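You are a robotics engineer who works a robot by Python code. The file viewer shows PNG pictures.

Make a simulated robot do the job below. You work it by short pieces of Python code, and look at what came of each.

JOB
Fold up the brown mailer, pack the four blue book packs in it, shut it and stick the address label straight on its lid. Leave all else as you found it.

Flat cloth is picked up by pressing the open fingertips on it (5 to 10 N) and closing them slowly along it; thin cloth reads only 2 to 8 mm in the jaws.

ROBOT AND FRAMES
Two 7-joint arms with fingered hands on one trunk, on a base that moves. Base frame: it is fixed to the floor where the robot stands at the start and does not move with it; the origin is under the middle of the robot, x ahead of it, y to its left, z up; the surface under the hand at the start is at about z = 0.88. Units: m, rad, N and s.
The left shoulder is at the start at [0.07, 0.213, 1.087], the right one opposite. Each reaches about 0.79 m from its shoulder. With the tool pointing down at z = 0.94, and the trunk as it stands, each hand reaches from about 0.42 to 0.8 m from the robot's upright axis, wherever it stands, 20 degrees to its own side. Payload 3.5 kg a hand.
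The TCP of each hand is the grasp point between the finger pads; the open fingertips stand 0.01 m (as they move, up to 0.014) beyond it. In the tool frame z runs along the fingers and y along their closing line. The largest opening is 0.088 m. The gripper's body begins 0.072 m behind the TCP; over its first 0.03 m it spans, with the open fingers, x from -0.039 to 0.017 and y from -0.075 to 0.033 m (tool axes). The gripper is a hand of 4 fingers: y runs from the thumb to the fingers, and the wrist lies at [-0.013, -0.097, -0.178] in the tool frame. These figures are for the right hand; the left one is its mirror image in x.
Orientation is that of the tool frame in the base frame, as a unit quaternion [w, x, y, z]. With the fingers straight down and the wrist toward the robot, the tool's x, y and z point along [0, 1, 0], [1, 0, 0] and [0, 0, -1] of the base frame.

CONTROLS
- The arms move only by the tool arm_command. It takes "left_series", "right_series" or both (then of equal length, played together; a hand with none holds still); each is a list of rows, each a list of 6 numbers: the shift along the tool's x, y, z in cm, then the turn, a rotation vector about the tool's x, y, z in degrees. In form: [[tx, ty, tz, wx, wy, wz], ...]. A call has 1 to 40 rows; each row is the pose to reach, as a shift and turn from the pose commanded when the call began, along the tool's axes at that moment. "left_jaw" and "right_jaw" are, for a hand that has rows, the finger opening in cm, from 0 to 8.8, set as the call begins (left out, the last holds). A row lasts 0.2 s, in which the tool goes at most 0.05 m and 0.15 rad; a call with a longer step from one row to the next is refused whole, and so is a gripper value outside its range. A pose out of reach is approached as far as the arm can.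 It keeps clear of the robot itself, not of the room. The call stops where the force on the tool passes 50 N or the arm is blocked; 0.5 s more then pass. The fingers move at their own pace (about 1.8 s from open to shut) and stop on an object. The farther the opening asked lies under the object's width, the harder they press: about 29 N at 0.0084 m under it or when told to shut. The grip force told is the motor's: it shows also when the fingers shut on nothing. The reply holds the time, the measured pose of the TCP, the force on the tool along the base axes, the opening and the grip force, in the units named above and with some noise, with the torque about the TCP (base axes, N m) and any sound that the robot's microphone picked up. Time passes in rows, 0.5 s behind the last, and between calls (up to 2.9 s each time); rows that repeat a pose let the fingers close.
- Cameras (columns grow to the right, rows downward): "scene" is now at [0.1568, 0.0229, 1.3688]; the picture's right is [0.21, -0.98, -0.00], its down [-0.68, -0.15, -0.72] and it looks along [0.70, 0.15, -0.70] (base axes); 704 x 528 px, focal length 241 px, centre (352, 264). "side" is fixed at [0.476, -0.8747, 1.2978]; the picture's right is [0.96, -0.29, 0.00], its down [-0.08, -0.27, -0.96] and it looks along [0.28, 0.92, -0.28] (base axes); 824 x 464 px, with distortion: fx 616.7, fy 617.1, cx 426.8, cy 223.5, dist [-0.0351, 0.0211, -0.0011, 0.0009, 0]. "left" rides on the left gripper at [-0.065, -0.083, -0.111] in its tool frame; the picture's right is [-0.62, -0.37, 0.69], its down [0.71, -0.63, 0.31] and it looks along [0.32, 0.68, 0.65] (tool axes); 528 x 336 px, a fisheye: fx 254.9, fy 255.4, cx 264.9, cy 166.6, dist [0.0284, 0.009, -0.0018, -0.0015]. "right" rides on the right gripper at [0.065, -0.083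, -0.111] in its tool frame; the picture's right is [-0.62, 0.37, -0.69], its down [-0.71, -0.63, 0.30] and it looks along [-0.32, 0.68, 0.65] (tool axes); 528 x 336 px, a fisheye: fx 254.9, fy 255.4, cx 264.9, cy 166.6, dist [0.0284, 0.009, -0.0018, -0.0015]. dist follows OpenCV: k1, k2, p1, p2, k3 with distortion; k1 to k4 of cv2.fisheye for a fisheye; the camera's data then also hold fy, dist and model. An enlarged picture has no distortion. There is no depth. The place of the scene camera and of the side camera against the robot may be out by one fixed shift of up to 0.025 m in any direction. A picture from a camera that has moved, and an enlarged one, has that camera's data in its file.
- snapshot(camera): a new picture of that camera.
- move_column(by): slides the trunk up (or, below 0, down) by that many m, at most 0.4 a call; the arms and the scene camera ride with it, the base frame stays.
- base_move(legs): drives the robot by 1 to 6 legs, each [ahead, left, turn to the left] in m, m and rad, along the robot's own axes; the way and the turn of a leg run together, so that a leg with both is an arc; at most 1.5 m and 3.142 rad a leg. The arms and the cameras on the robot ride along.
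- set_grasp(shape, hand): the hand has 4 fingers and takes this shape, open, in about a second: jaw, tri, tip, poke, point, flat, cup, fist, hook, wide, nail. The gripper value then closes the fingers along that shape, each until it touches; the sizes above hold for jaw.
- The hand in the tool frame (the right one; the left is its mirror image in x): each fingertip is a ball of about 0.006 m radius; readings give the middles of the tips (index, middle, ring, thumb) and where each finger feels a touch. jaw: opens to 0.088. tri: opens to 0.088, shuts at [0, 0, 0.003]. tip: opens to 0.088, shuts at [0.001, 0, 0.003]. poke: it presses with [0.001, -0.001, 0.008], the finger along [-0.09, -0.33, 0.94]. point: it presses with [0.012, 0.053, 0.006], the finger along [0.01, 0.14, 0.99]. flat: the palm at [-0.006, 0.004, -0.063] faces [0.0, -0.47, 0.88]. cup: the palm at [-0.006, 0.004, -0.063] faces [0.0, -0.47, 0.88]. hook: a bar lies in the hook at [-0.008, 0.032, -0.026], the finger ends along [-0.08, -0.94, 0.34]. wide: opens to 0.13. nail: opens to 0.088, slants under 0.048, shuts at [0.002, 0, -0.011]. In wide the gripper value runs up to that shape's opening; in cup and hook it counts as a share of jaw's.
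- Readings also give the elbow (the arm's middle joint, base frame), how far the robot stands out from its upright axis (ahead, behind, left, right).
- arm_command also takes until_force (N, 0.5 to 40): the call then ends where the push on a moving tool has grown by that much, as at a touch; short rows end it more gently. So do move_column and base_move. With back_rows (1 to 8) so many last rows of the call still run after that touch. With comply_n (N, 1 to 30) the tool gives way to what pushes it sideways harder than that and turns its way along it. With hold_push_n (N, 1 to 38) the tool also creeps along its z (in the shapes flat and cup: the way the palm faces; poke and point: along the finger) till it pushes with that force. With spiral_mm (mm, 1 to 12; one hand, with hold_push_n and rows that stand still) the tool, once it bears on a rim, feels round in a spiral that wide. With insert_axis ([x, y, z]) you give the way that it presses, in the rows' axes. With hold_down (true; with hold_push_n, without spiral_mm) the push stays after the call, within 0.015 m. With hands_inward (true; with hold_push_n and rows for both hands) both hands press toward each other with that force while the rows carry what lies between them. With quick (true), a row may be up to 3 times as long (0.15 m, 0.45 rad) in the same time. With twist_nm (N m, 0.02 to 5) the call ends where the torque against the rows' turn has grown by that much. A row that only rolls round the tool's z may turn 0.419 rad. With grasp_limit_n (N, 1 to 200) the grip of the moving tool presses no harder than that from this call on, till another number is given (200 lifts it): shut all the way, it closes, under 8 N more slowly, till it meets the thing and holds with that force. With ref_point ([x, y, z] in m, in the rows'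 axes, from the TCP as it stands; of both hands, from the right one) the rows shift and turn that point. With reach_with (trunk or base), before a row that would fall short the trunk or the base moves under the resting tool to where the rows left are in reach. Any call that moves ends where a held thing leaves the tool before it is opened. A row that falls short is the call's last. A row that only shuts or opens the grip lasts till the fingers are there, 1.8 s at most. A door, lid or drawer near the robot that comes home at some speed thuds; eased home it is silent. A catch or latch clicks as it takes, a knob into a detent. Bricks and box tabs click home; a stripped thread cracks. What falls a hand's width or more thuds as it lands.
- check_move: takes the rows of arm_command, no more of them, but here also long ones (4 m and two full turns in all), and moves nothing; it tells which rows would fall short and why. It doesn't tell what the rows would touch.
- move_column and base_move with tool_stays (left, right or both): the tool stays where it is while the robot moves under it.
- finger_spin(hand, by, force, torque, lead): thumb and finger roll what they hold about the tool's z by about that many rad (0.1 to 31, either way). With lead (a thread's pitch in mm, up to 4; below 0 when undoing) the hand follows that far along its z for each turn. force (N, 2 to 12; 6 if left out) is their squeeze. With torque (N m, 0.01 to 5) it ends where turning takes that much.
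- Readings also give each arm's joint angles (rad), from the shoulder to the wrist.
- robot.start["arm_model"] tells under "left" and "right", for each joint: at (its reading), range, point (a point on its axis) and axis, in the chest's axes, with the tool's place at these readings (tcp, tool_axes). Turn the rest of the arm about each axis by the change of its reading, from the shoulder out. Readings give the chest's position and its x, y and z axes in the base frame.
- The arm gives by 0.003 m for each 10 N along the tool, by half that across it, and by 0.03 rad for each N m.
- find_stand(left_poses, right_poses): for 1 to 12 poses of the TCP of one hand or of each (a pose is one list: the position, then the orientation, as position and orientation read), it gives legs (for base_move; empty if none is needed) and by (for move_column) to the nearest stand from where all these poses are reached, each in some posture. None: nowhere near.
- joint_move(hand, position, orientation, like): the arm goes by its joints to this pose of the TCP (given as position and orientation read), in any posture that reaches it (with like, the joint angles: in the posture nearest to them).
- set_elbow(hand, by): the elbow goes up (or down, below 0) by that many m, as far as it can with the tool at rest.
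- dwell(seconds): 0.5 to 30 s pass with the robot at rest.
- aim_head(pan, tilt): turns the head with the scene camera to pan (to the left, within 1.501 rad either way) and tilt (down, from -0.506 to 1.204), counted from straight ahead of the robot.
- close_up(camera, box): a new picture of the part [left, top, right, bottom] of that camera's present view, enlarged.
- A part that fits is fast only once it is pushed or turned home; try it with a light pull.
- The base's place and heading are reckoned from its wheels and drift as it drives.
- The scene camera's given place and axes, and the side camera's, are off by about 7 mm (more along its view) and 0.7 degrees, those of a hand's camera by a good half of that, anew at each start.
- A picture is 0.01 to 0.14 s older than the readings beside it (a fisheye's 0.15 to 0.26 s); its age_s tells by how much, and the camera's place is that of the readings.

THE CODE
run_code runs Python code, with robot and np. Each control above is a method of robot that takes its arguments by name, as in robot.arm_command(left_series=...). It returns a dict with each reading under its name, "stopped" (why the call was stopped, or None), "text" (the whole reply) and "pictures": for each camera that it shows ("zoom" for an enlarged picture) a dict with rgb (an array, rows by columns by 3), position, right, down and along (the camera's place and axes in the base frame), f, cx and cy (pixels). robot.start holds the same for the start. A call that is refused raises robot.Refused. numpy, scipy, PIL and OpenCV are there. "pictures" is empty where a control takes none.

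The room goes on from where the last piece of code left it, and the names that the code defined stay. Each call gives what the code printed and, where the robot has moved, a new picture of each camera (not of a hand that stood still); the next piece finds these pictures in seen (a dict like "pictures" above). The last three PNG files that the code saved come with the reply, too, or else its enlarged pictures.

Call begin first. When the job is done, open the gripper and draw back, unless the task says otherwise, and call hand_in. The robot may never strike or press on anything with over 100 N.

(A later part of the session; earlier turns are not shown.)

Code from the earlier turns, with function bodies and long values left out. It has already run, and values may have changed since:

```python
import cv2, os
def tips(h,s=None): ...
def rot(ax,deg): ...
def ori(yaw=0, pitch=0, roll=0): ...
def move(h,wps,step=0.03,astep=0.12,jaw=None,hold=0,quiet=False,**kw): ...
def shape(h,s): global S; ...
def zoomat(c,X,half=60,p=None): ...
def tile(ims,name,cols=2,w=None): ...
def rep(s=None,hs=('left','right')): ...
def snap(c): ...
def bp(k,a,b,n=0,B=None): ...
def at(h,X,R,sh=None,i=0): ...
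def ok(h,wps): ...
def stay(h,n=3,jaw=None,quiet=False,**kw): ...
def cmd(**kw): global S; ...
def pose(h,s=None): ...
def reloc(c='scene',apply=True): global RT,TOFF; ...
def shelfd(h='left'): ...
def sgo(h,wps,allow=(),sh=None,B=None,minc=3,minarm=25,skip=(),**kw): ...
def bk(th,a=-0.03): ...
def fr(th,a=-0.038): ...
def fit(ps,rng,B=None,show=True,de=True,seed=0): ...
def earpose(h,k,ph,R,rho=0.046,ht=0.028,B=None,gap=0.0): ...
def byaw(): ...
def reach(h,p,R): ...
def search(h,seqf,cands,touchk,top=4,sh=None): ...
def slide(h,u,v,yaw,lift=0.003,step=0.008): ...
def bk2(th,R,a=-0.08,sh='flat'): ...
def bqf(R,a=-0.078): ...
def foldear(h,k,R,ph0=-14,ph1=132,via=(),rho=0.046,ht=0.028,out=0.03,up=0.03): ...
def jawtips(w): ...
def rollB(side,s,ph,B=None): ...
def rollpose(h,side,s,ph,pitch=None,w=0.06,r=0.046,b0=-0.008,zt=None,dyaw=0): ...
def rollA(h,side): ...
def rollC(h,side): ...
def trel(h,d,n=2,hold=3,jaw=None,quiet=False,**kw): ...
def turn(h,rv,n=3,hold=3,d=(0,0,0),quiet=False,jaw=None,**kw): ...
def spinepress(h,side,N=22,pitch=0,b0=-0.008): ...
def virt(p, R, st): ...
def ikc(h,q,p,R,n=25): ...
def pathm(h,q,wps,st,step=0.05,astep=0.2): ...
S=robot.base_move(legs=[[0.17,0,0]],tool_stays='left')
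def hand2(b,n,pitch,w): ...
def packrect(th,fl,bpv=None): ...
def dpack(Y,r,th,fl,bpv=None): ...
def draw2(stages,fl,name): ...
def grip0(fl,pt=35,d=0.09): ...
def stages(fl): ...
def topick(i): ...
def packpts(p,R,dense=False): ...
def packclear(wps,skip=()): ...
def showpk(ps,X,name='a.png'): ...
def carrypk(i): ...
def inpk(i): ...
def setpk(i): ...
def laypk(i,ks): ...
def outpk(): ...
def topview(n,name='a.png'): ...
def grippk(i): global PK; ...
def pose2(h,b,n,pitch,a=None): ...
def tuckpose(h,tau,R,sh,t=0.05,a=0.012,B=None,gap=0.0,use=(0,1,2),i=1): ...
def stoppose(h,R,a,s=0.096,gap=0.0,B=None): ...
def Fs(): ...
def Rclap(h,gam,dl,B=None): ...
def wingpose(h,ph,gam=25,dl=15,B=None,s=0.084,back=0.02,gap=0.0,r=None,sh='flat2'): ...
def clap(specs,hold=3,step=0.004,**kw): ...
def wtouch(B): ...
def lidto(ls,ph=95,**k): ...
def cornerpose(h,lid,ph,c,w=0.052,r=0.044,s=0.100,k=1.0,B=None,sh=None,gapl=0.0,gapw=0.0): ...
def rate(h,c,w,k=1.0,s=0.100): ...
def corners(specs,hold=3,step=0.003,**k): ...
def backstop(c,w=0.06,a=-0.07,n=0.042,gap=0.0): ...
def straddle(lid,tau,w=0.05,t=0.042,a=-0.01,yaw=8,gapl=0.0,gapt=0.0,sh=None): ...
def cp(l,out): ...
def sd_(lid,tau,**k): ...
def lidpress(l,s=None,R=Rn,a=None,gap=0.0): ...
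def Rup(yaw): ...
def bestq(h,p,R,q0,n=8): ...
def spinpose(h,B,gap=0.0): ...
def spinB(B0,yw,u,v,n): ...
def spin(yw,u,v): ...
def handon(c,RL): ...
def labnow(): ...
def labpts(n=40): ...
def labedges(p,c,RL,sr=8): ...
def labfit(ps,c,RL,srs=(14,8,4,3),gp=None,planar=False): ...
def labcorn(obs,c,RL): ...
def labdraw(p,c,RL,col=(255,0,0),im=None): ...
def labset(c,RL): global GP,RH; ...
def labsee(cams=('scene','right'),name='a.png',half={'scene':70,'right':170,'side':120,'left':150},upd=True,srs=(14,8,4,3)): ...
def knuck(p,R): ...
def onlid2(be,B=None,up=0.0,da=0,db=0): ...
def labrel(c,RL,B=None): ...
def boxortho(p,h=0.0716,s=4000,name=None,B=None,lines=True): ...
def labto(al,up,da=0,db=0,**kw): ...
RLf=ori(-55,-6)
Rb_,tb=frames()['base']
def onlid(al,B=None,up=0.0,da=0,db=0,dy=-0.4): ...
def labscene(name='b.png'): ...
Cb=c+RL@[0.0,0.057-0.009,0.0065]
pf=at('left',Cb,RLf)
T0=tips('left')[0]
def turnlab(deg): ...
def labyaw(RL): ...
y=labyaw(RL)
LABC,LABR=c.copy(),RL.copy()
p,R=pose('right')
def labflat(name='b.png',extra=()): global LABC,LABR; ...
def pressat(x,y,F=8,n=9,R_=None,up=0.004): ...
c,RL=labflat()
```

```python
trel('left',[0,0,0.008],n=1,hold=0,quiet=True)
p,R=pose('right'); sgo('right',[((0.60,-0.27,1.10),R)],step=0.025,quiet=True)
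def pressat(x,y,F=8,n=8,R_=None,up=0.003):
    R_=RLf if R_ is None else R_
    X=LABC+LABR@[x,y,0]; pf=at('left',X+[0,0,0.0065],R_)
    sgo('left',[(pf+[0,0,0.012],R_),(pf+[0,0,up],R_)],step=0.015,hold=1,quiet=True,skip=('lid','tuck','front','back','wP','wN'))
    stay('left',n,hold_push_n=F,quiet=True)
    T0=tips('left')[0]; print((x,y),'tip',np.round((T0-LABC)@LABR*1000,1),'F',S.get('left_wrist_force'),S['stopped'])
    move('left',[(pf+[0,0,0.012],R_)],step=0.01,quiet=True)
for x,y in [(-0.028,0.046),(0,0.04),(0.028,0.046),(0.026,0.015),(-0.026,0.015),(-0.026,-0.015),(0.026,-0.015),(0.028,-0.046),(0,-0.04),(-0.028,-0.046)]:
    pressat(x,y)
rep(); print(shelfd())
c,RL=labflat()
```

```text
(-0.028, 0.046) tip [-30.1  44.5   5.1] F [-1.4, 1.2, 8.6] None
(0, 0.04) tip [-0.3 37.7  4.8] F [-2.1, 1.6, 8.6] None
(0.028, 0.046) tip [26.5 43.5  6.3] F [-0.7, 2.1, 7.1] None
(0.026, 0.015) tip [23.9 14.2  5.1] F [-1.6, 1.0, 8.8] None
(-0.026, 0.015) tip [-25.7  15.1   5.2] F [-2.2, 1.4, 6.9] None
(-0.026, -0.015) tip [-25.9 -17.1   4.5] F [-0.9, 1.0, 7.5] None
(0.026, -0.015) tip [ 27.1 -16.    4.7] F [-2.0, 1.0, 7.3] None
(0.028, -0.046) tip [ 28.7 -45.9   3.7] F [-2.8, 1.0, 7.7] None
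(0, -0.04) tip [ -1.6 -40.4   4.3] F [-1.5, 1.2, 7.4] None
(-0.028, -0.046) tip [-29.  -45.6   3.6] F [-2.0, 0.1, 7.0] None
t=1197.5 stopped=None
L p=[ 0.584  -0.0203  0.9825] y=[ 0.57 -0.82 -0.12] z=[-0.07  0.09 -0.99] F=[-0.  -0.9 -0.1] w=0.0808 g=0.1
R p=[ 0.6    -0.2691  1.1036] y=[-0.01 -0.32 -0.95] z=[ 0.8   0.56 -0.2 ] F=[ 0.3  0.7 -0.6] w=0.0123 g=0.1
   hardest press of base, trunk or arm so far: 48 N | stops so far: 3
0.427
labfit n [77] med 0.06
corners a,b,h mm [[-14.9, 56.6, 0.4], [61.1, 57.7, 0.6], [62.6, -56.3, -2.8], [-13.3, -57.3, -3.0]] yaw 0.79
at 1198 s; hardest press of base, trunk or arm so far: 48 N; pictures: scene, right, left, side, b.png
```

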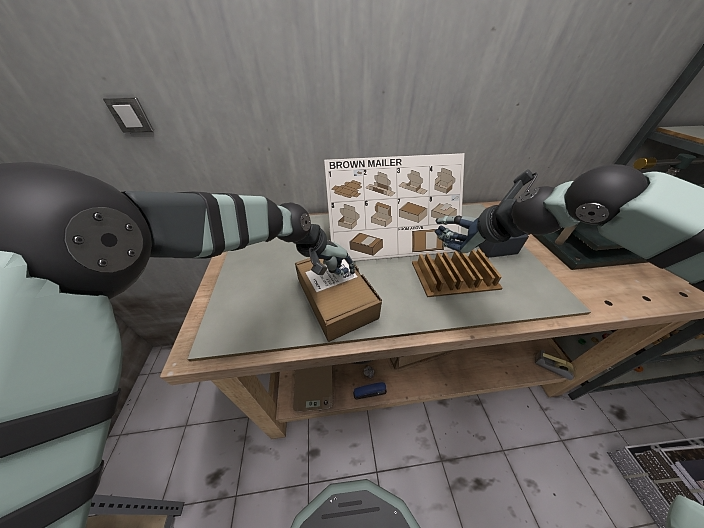

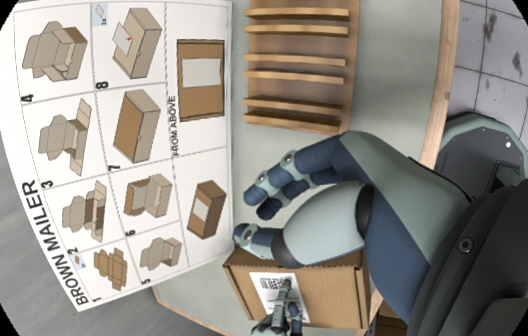

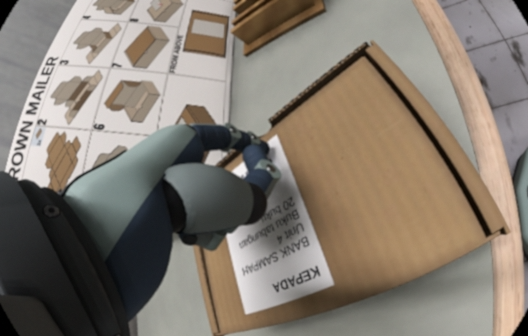

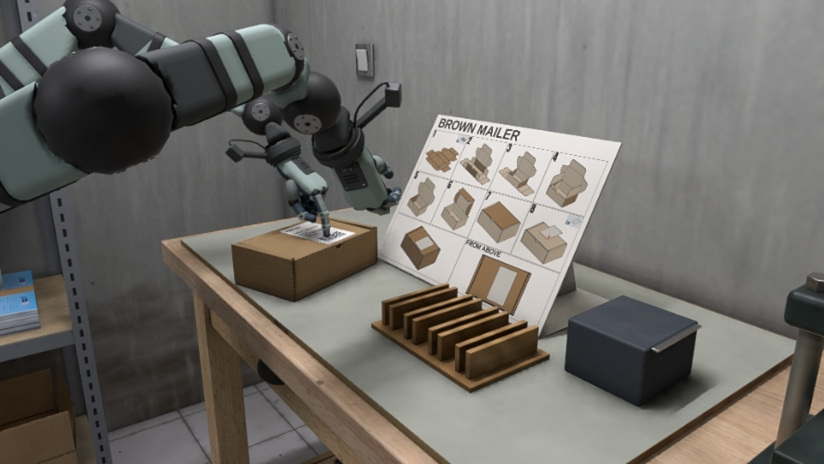

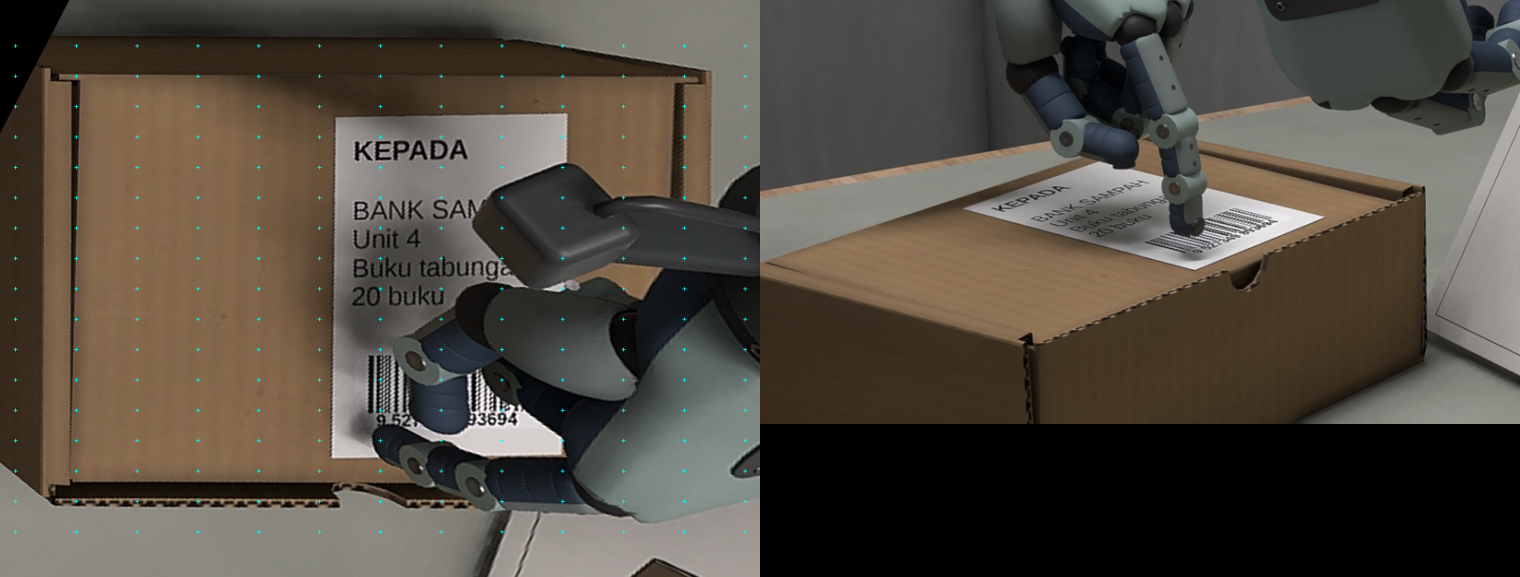

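```python
pf=at('left',LABC+LABR@[0.012,0,0]+[0,0,0.0065],RLf)
move('left',[(pf+[0,0,0.013],RLf),(pf+[0,0,0.002],RLf)],step=0.015,hold=1,quiet=True)
stay('left',7,hold_push_n=3)
trel('left',Rb_@[-0.010,0,0],n=6,hold=1,hold_push_n=3); print(np.round((tips('left')[0]-LABC)@LABR*1000,1))
c,RL=labflat(None)
if abs(((c-LABC)@LABR)[0])<0.002:
    trel('left',Rb_@[-0.014,0,0],n=6,hold=1,hold_push_n=3); print(np.round((tips('left')[0]-LABC)@LABR*1000,1))
p,R=pose('left'); move('left',[(p+[0,0,0.03],R),((0.55,0.17,1.07),R)],step=0.02,hold=2); print(shelfd())
c,RL=labflat()
```

```text
t=1200.9 stopped=None
L p=[0.6029 0.0392 0.9746] y=[ 0.57 -0.82 -0.1 ] z=[-0.06  0.09 -0.99] F=[0.1 1.  3. ] w=0.0000 g=0.0 mF=[0.06 0.26 0.82] touch=[[0.623, -0.013, 0.965], None, None, None]
   hardest press of base, trunk or arm so far: 48 N | stops so far: 3
t=1202.6 stopped=None
L p=[0.5949 0.0345 0.973 ] y=[ 0.57 -0.81 -0.1 ] z=[-0.06  0.09 -0.99] F=[ 1.2 -0.   4.1] w=0.0000 g=0.1 touch=[[0.618, -0.019, 0.964], None, None, None]
   hardest press of base, trunk or arm so far: 48 N | stops so far: 3
[ 2.4 -0.9  3.8]
labfit n [108] med 0.06
corners a,b,h mm [[-14.9, 56.4, 0.4], [61.1, 57.6, 0.5], [62.9, -56.3, -3.4], [-13.0, -57.6, -3.5]] yaw 0.91
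t=1204.5 stopped=None
L p=[0.5802 0.0311 0.9744] y=[ 0.57 -0.81 -0.11] z=[-0.06  0.09 -0.99] F=[1.4 0.1 3.2] w=0.0805 g=0.0 touch=[[0.603, -0.02, 0.964], None, None, None]
   hardest press of base, trunk or arm so far: 48 N | stops so far: 3
[-13.3   1.8   5.4]
t=1207.2 stopped=None
L p=[0.5494 0.1713 1.0701] y=[ 0.57 -0.81 -0.11] z=[-0.06  0.09 -0.99] F=[ 0.8  0.7 -0.8] w=0.0805 g=0.2 mF=[ 0.49  0.32 -0.05]
   hardest press of base, trunk or arm so far: 48 N | stops so far: 3
0.35
labfit n [160] med 0.06
corners a,b,h mm [[-15.0, 56.4, 0.5], [61.0, 57.6, 0.6], [62.8, -56.3, -3.2], [-13.2, -57.6, -3.3]] yaw 0.92
at 1207 s; hardest press of base, trunk or arm so far: 48 N; pictures: scene, left, side, b.png
```

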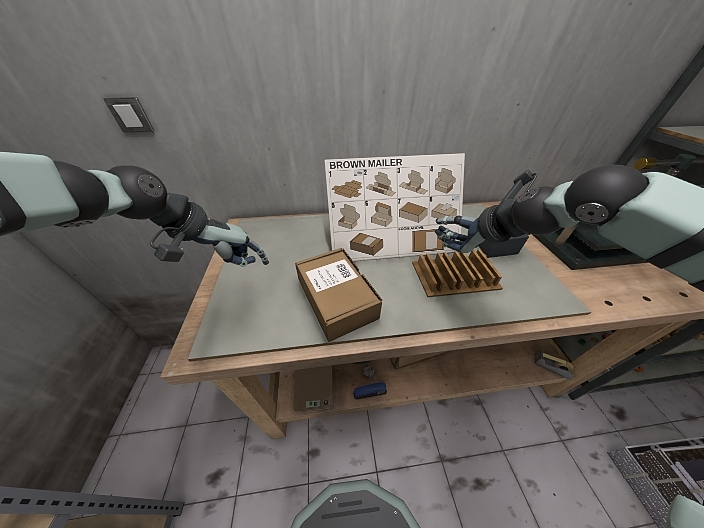

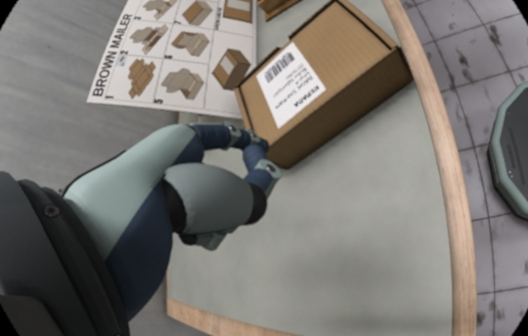

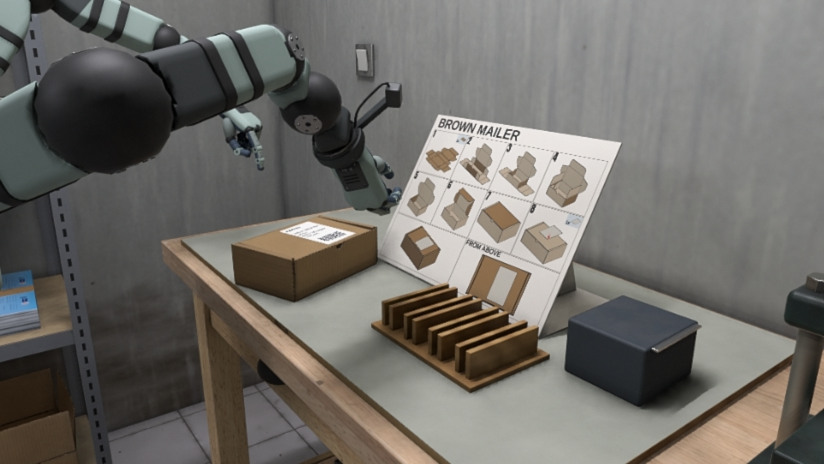

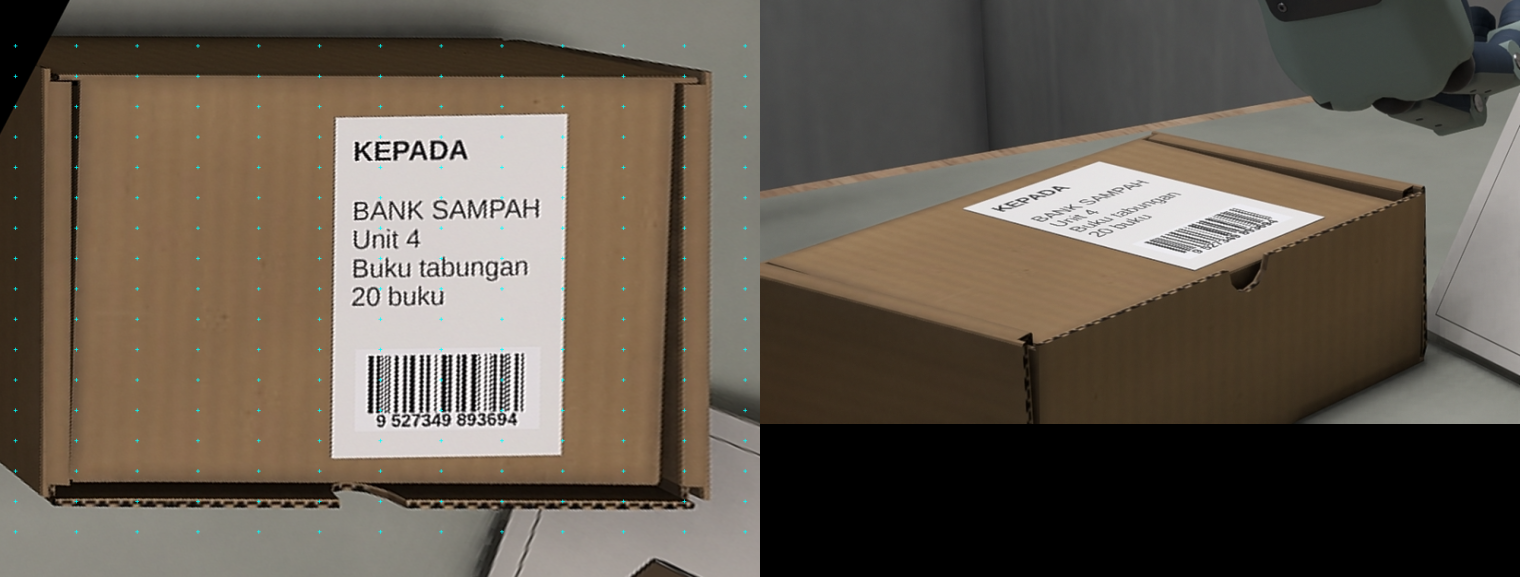

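```python
p,R=pose('right'); sgo('right',[((0.55,-0.31,1.14),R)],step=0.02,quiet=True)
p,R=pose('left'); sgo('left',[((0.52,0.21,1.12),ori(-30,10))],step=0.02,quiet=True); print(shelfd())
shape('right','jaw'); shape('left','jaw')
cmd(left_series=[[0.]*6]*8,right_series=[[0.]*6]*8,left_jaw=8.8,right_jaw=8.8,grasp_limit_n=200)
S=robot.dwell(seconds=5); rep(); print(shelfd())
s0=robot.start['pictures']['side']['rgb']; s1=snap('side')['rgb']
bl=lambda x:cv2.GaussianBlur(x.astype(np.float32),(0,0),1.2)
a0,a1=bl(s0),bl(s1); a1*=np.median(a0)/np.median(a1); d=np.clip(np.abs(a0-a1).max(2)*4,0,255).astype(np.uint8)
tile([s0,s1,np.dstack([d]*3),zoomat('scene',bp('base',0,0,0.05),half=70)],'a.png',w=824)
c,RL=labflat(None); reloc(apply=False)
```

```text
0.321
t=1219.2 stopped=None
L p=[0.5213 0.2096 1.1201] y=[ 0.85 -0.49  0.17] z=[ 0.14 -0.09 -0.99] F=[-0.9  0.5  0.1] w=0.0794 g=0.0 mF=[ 0.03 -0.06 -0.01]
R p=[ 0.5489 -0.3106  1.1388] y=[-0.01 -0.32 -0.95] z=[ 0.8   0.57 -0.2 ] F=[0.4 0.8 1.4] w=0.0868 g=0.2 mF=[ 0.    0.06 -0.07]
   hardest press of base, trunk or arm so far: 48 N | stops so far: 3
0.318
labfit n [160] med 0.05
corners a,b,h mm [[-15.0, 56.4, 0.6], [61.0, 57.7, 0.7], [62.9, -56.2, -3.1], [-13.1, -57.5, -3.3]] yaw 0.93
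reloc n 88 d [-0.0001  0.0001 -0.0093] med px 0.05
at 1225 s; hardest press of base, trunk or arm so far: 48 N; pictures: scene, right, left, side, a.png
```

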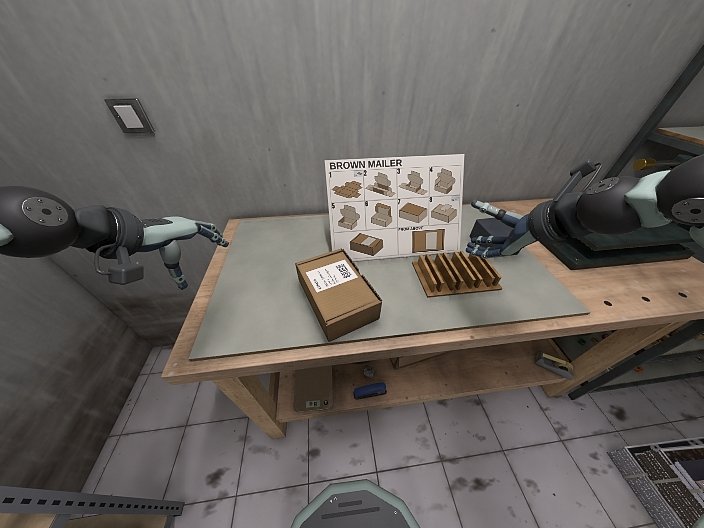

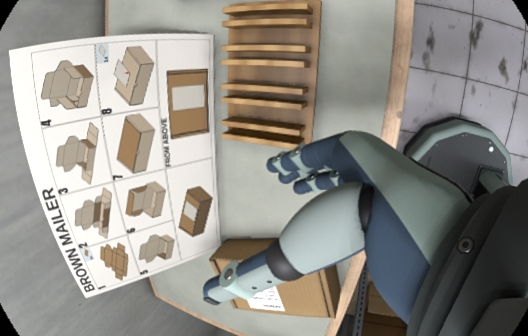

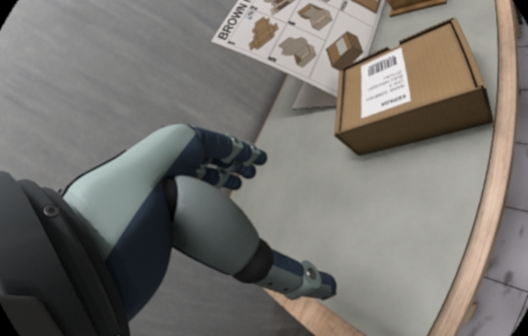

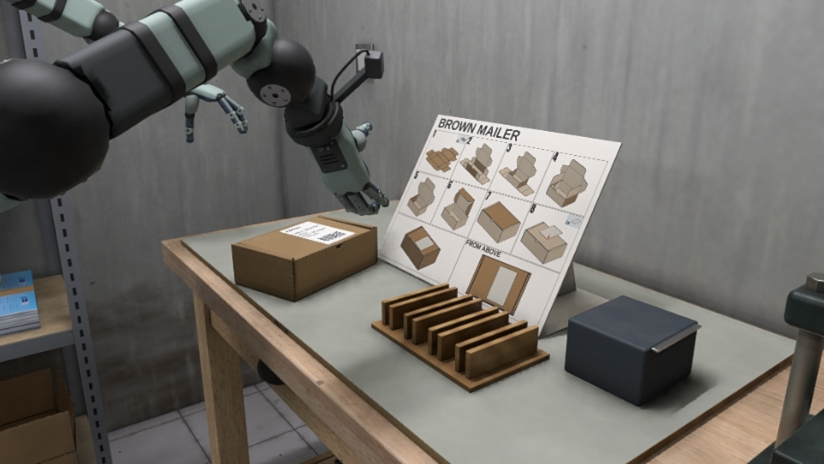

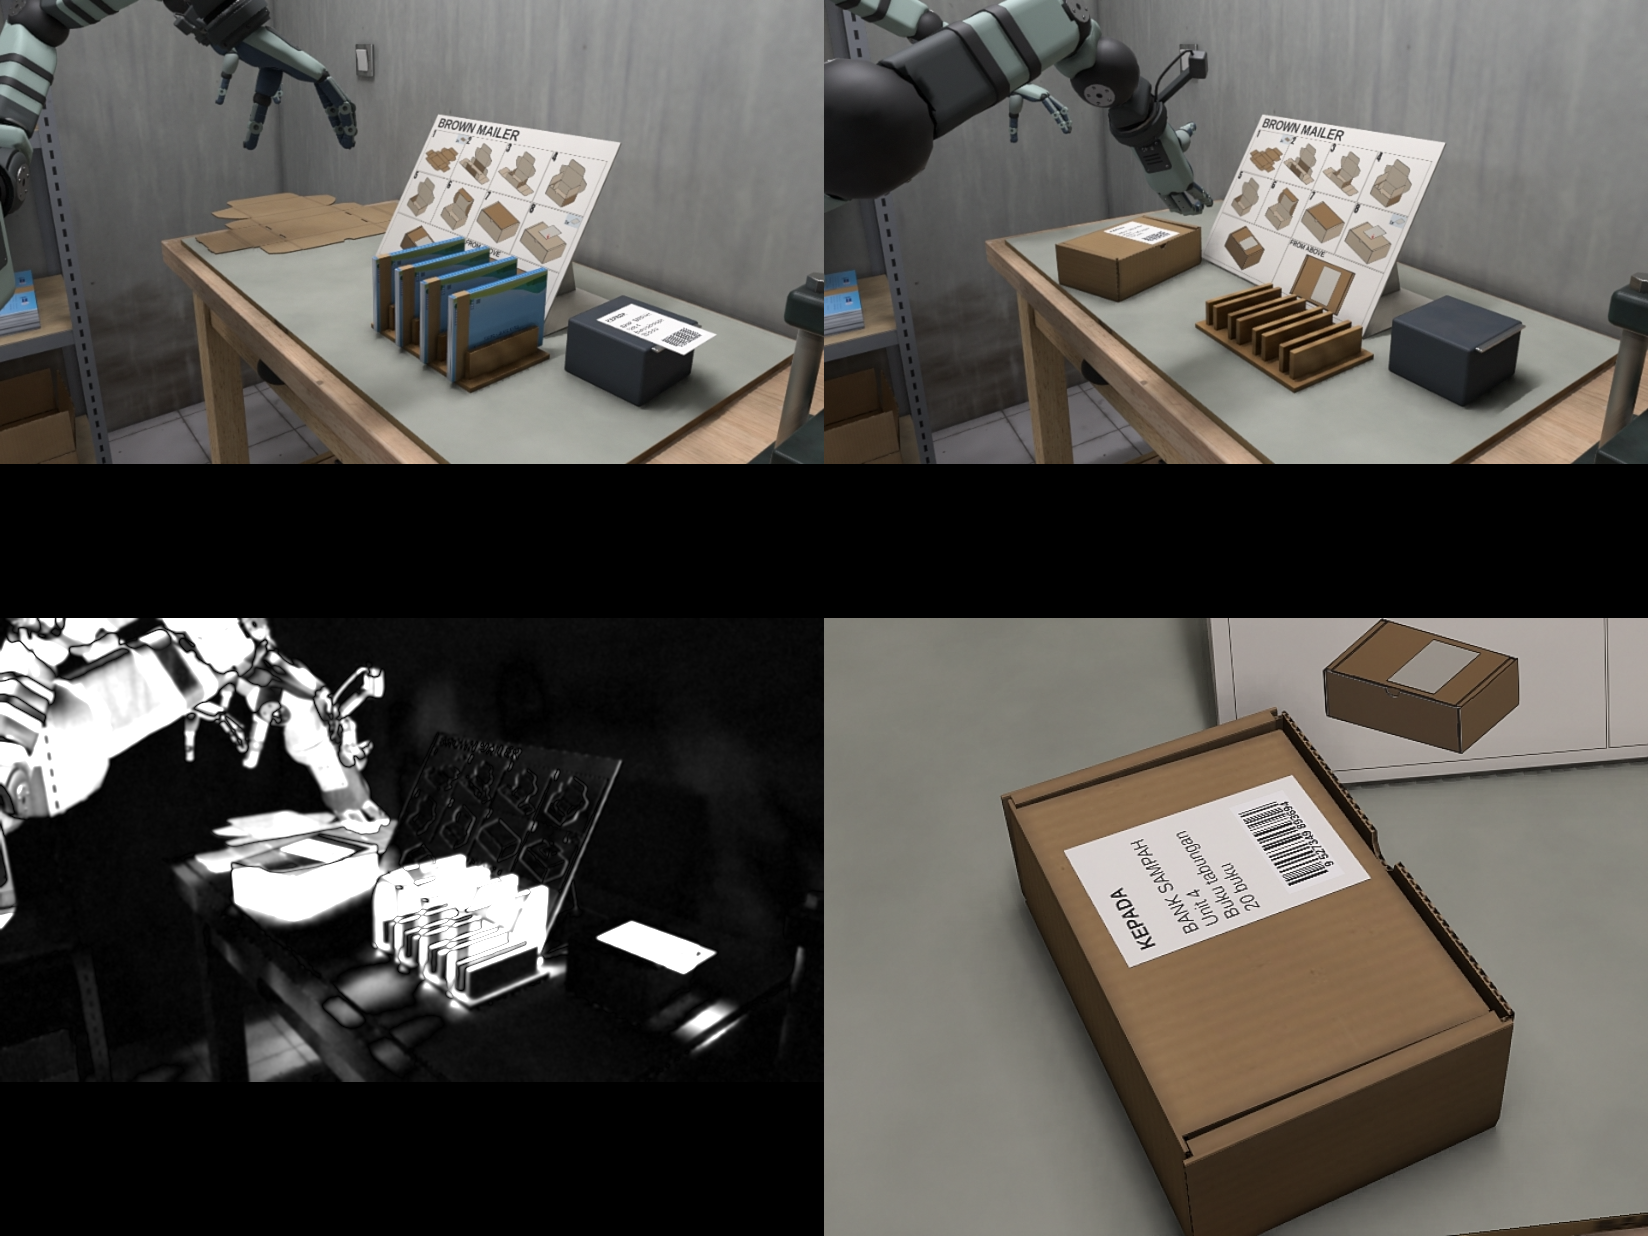

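Request:
hand_in()

```text
Handed in.
```

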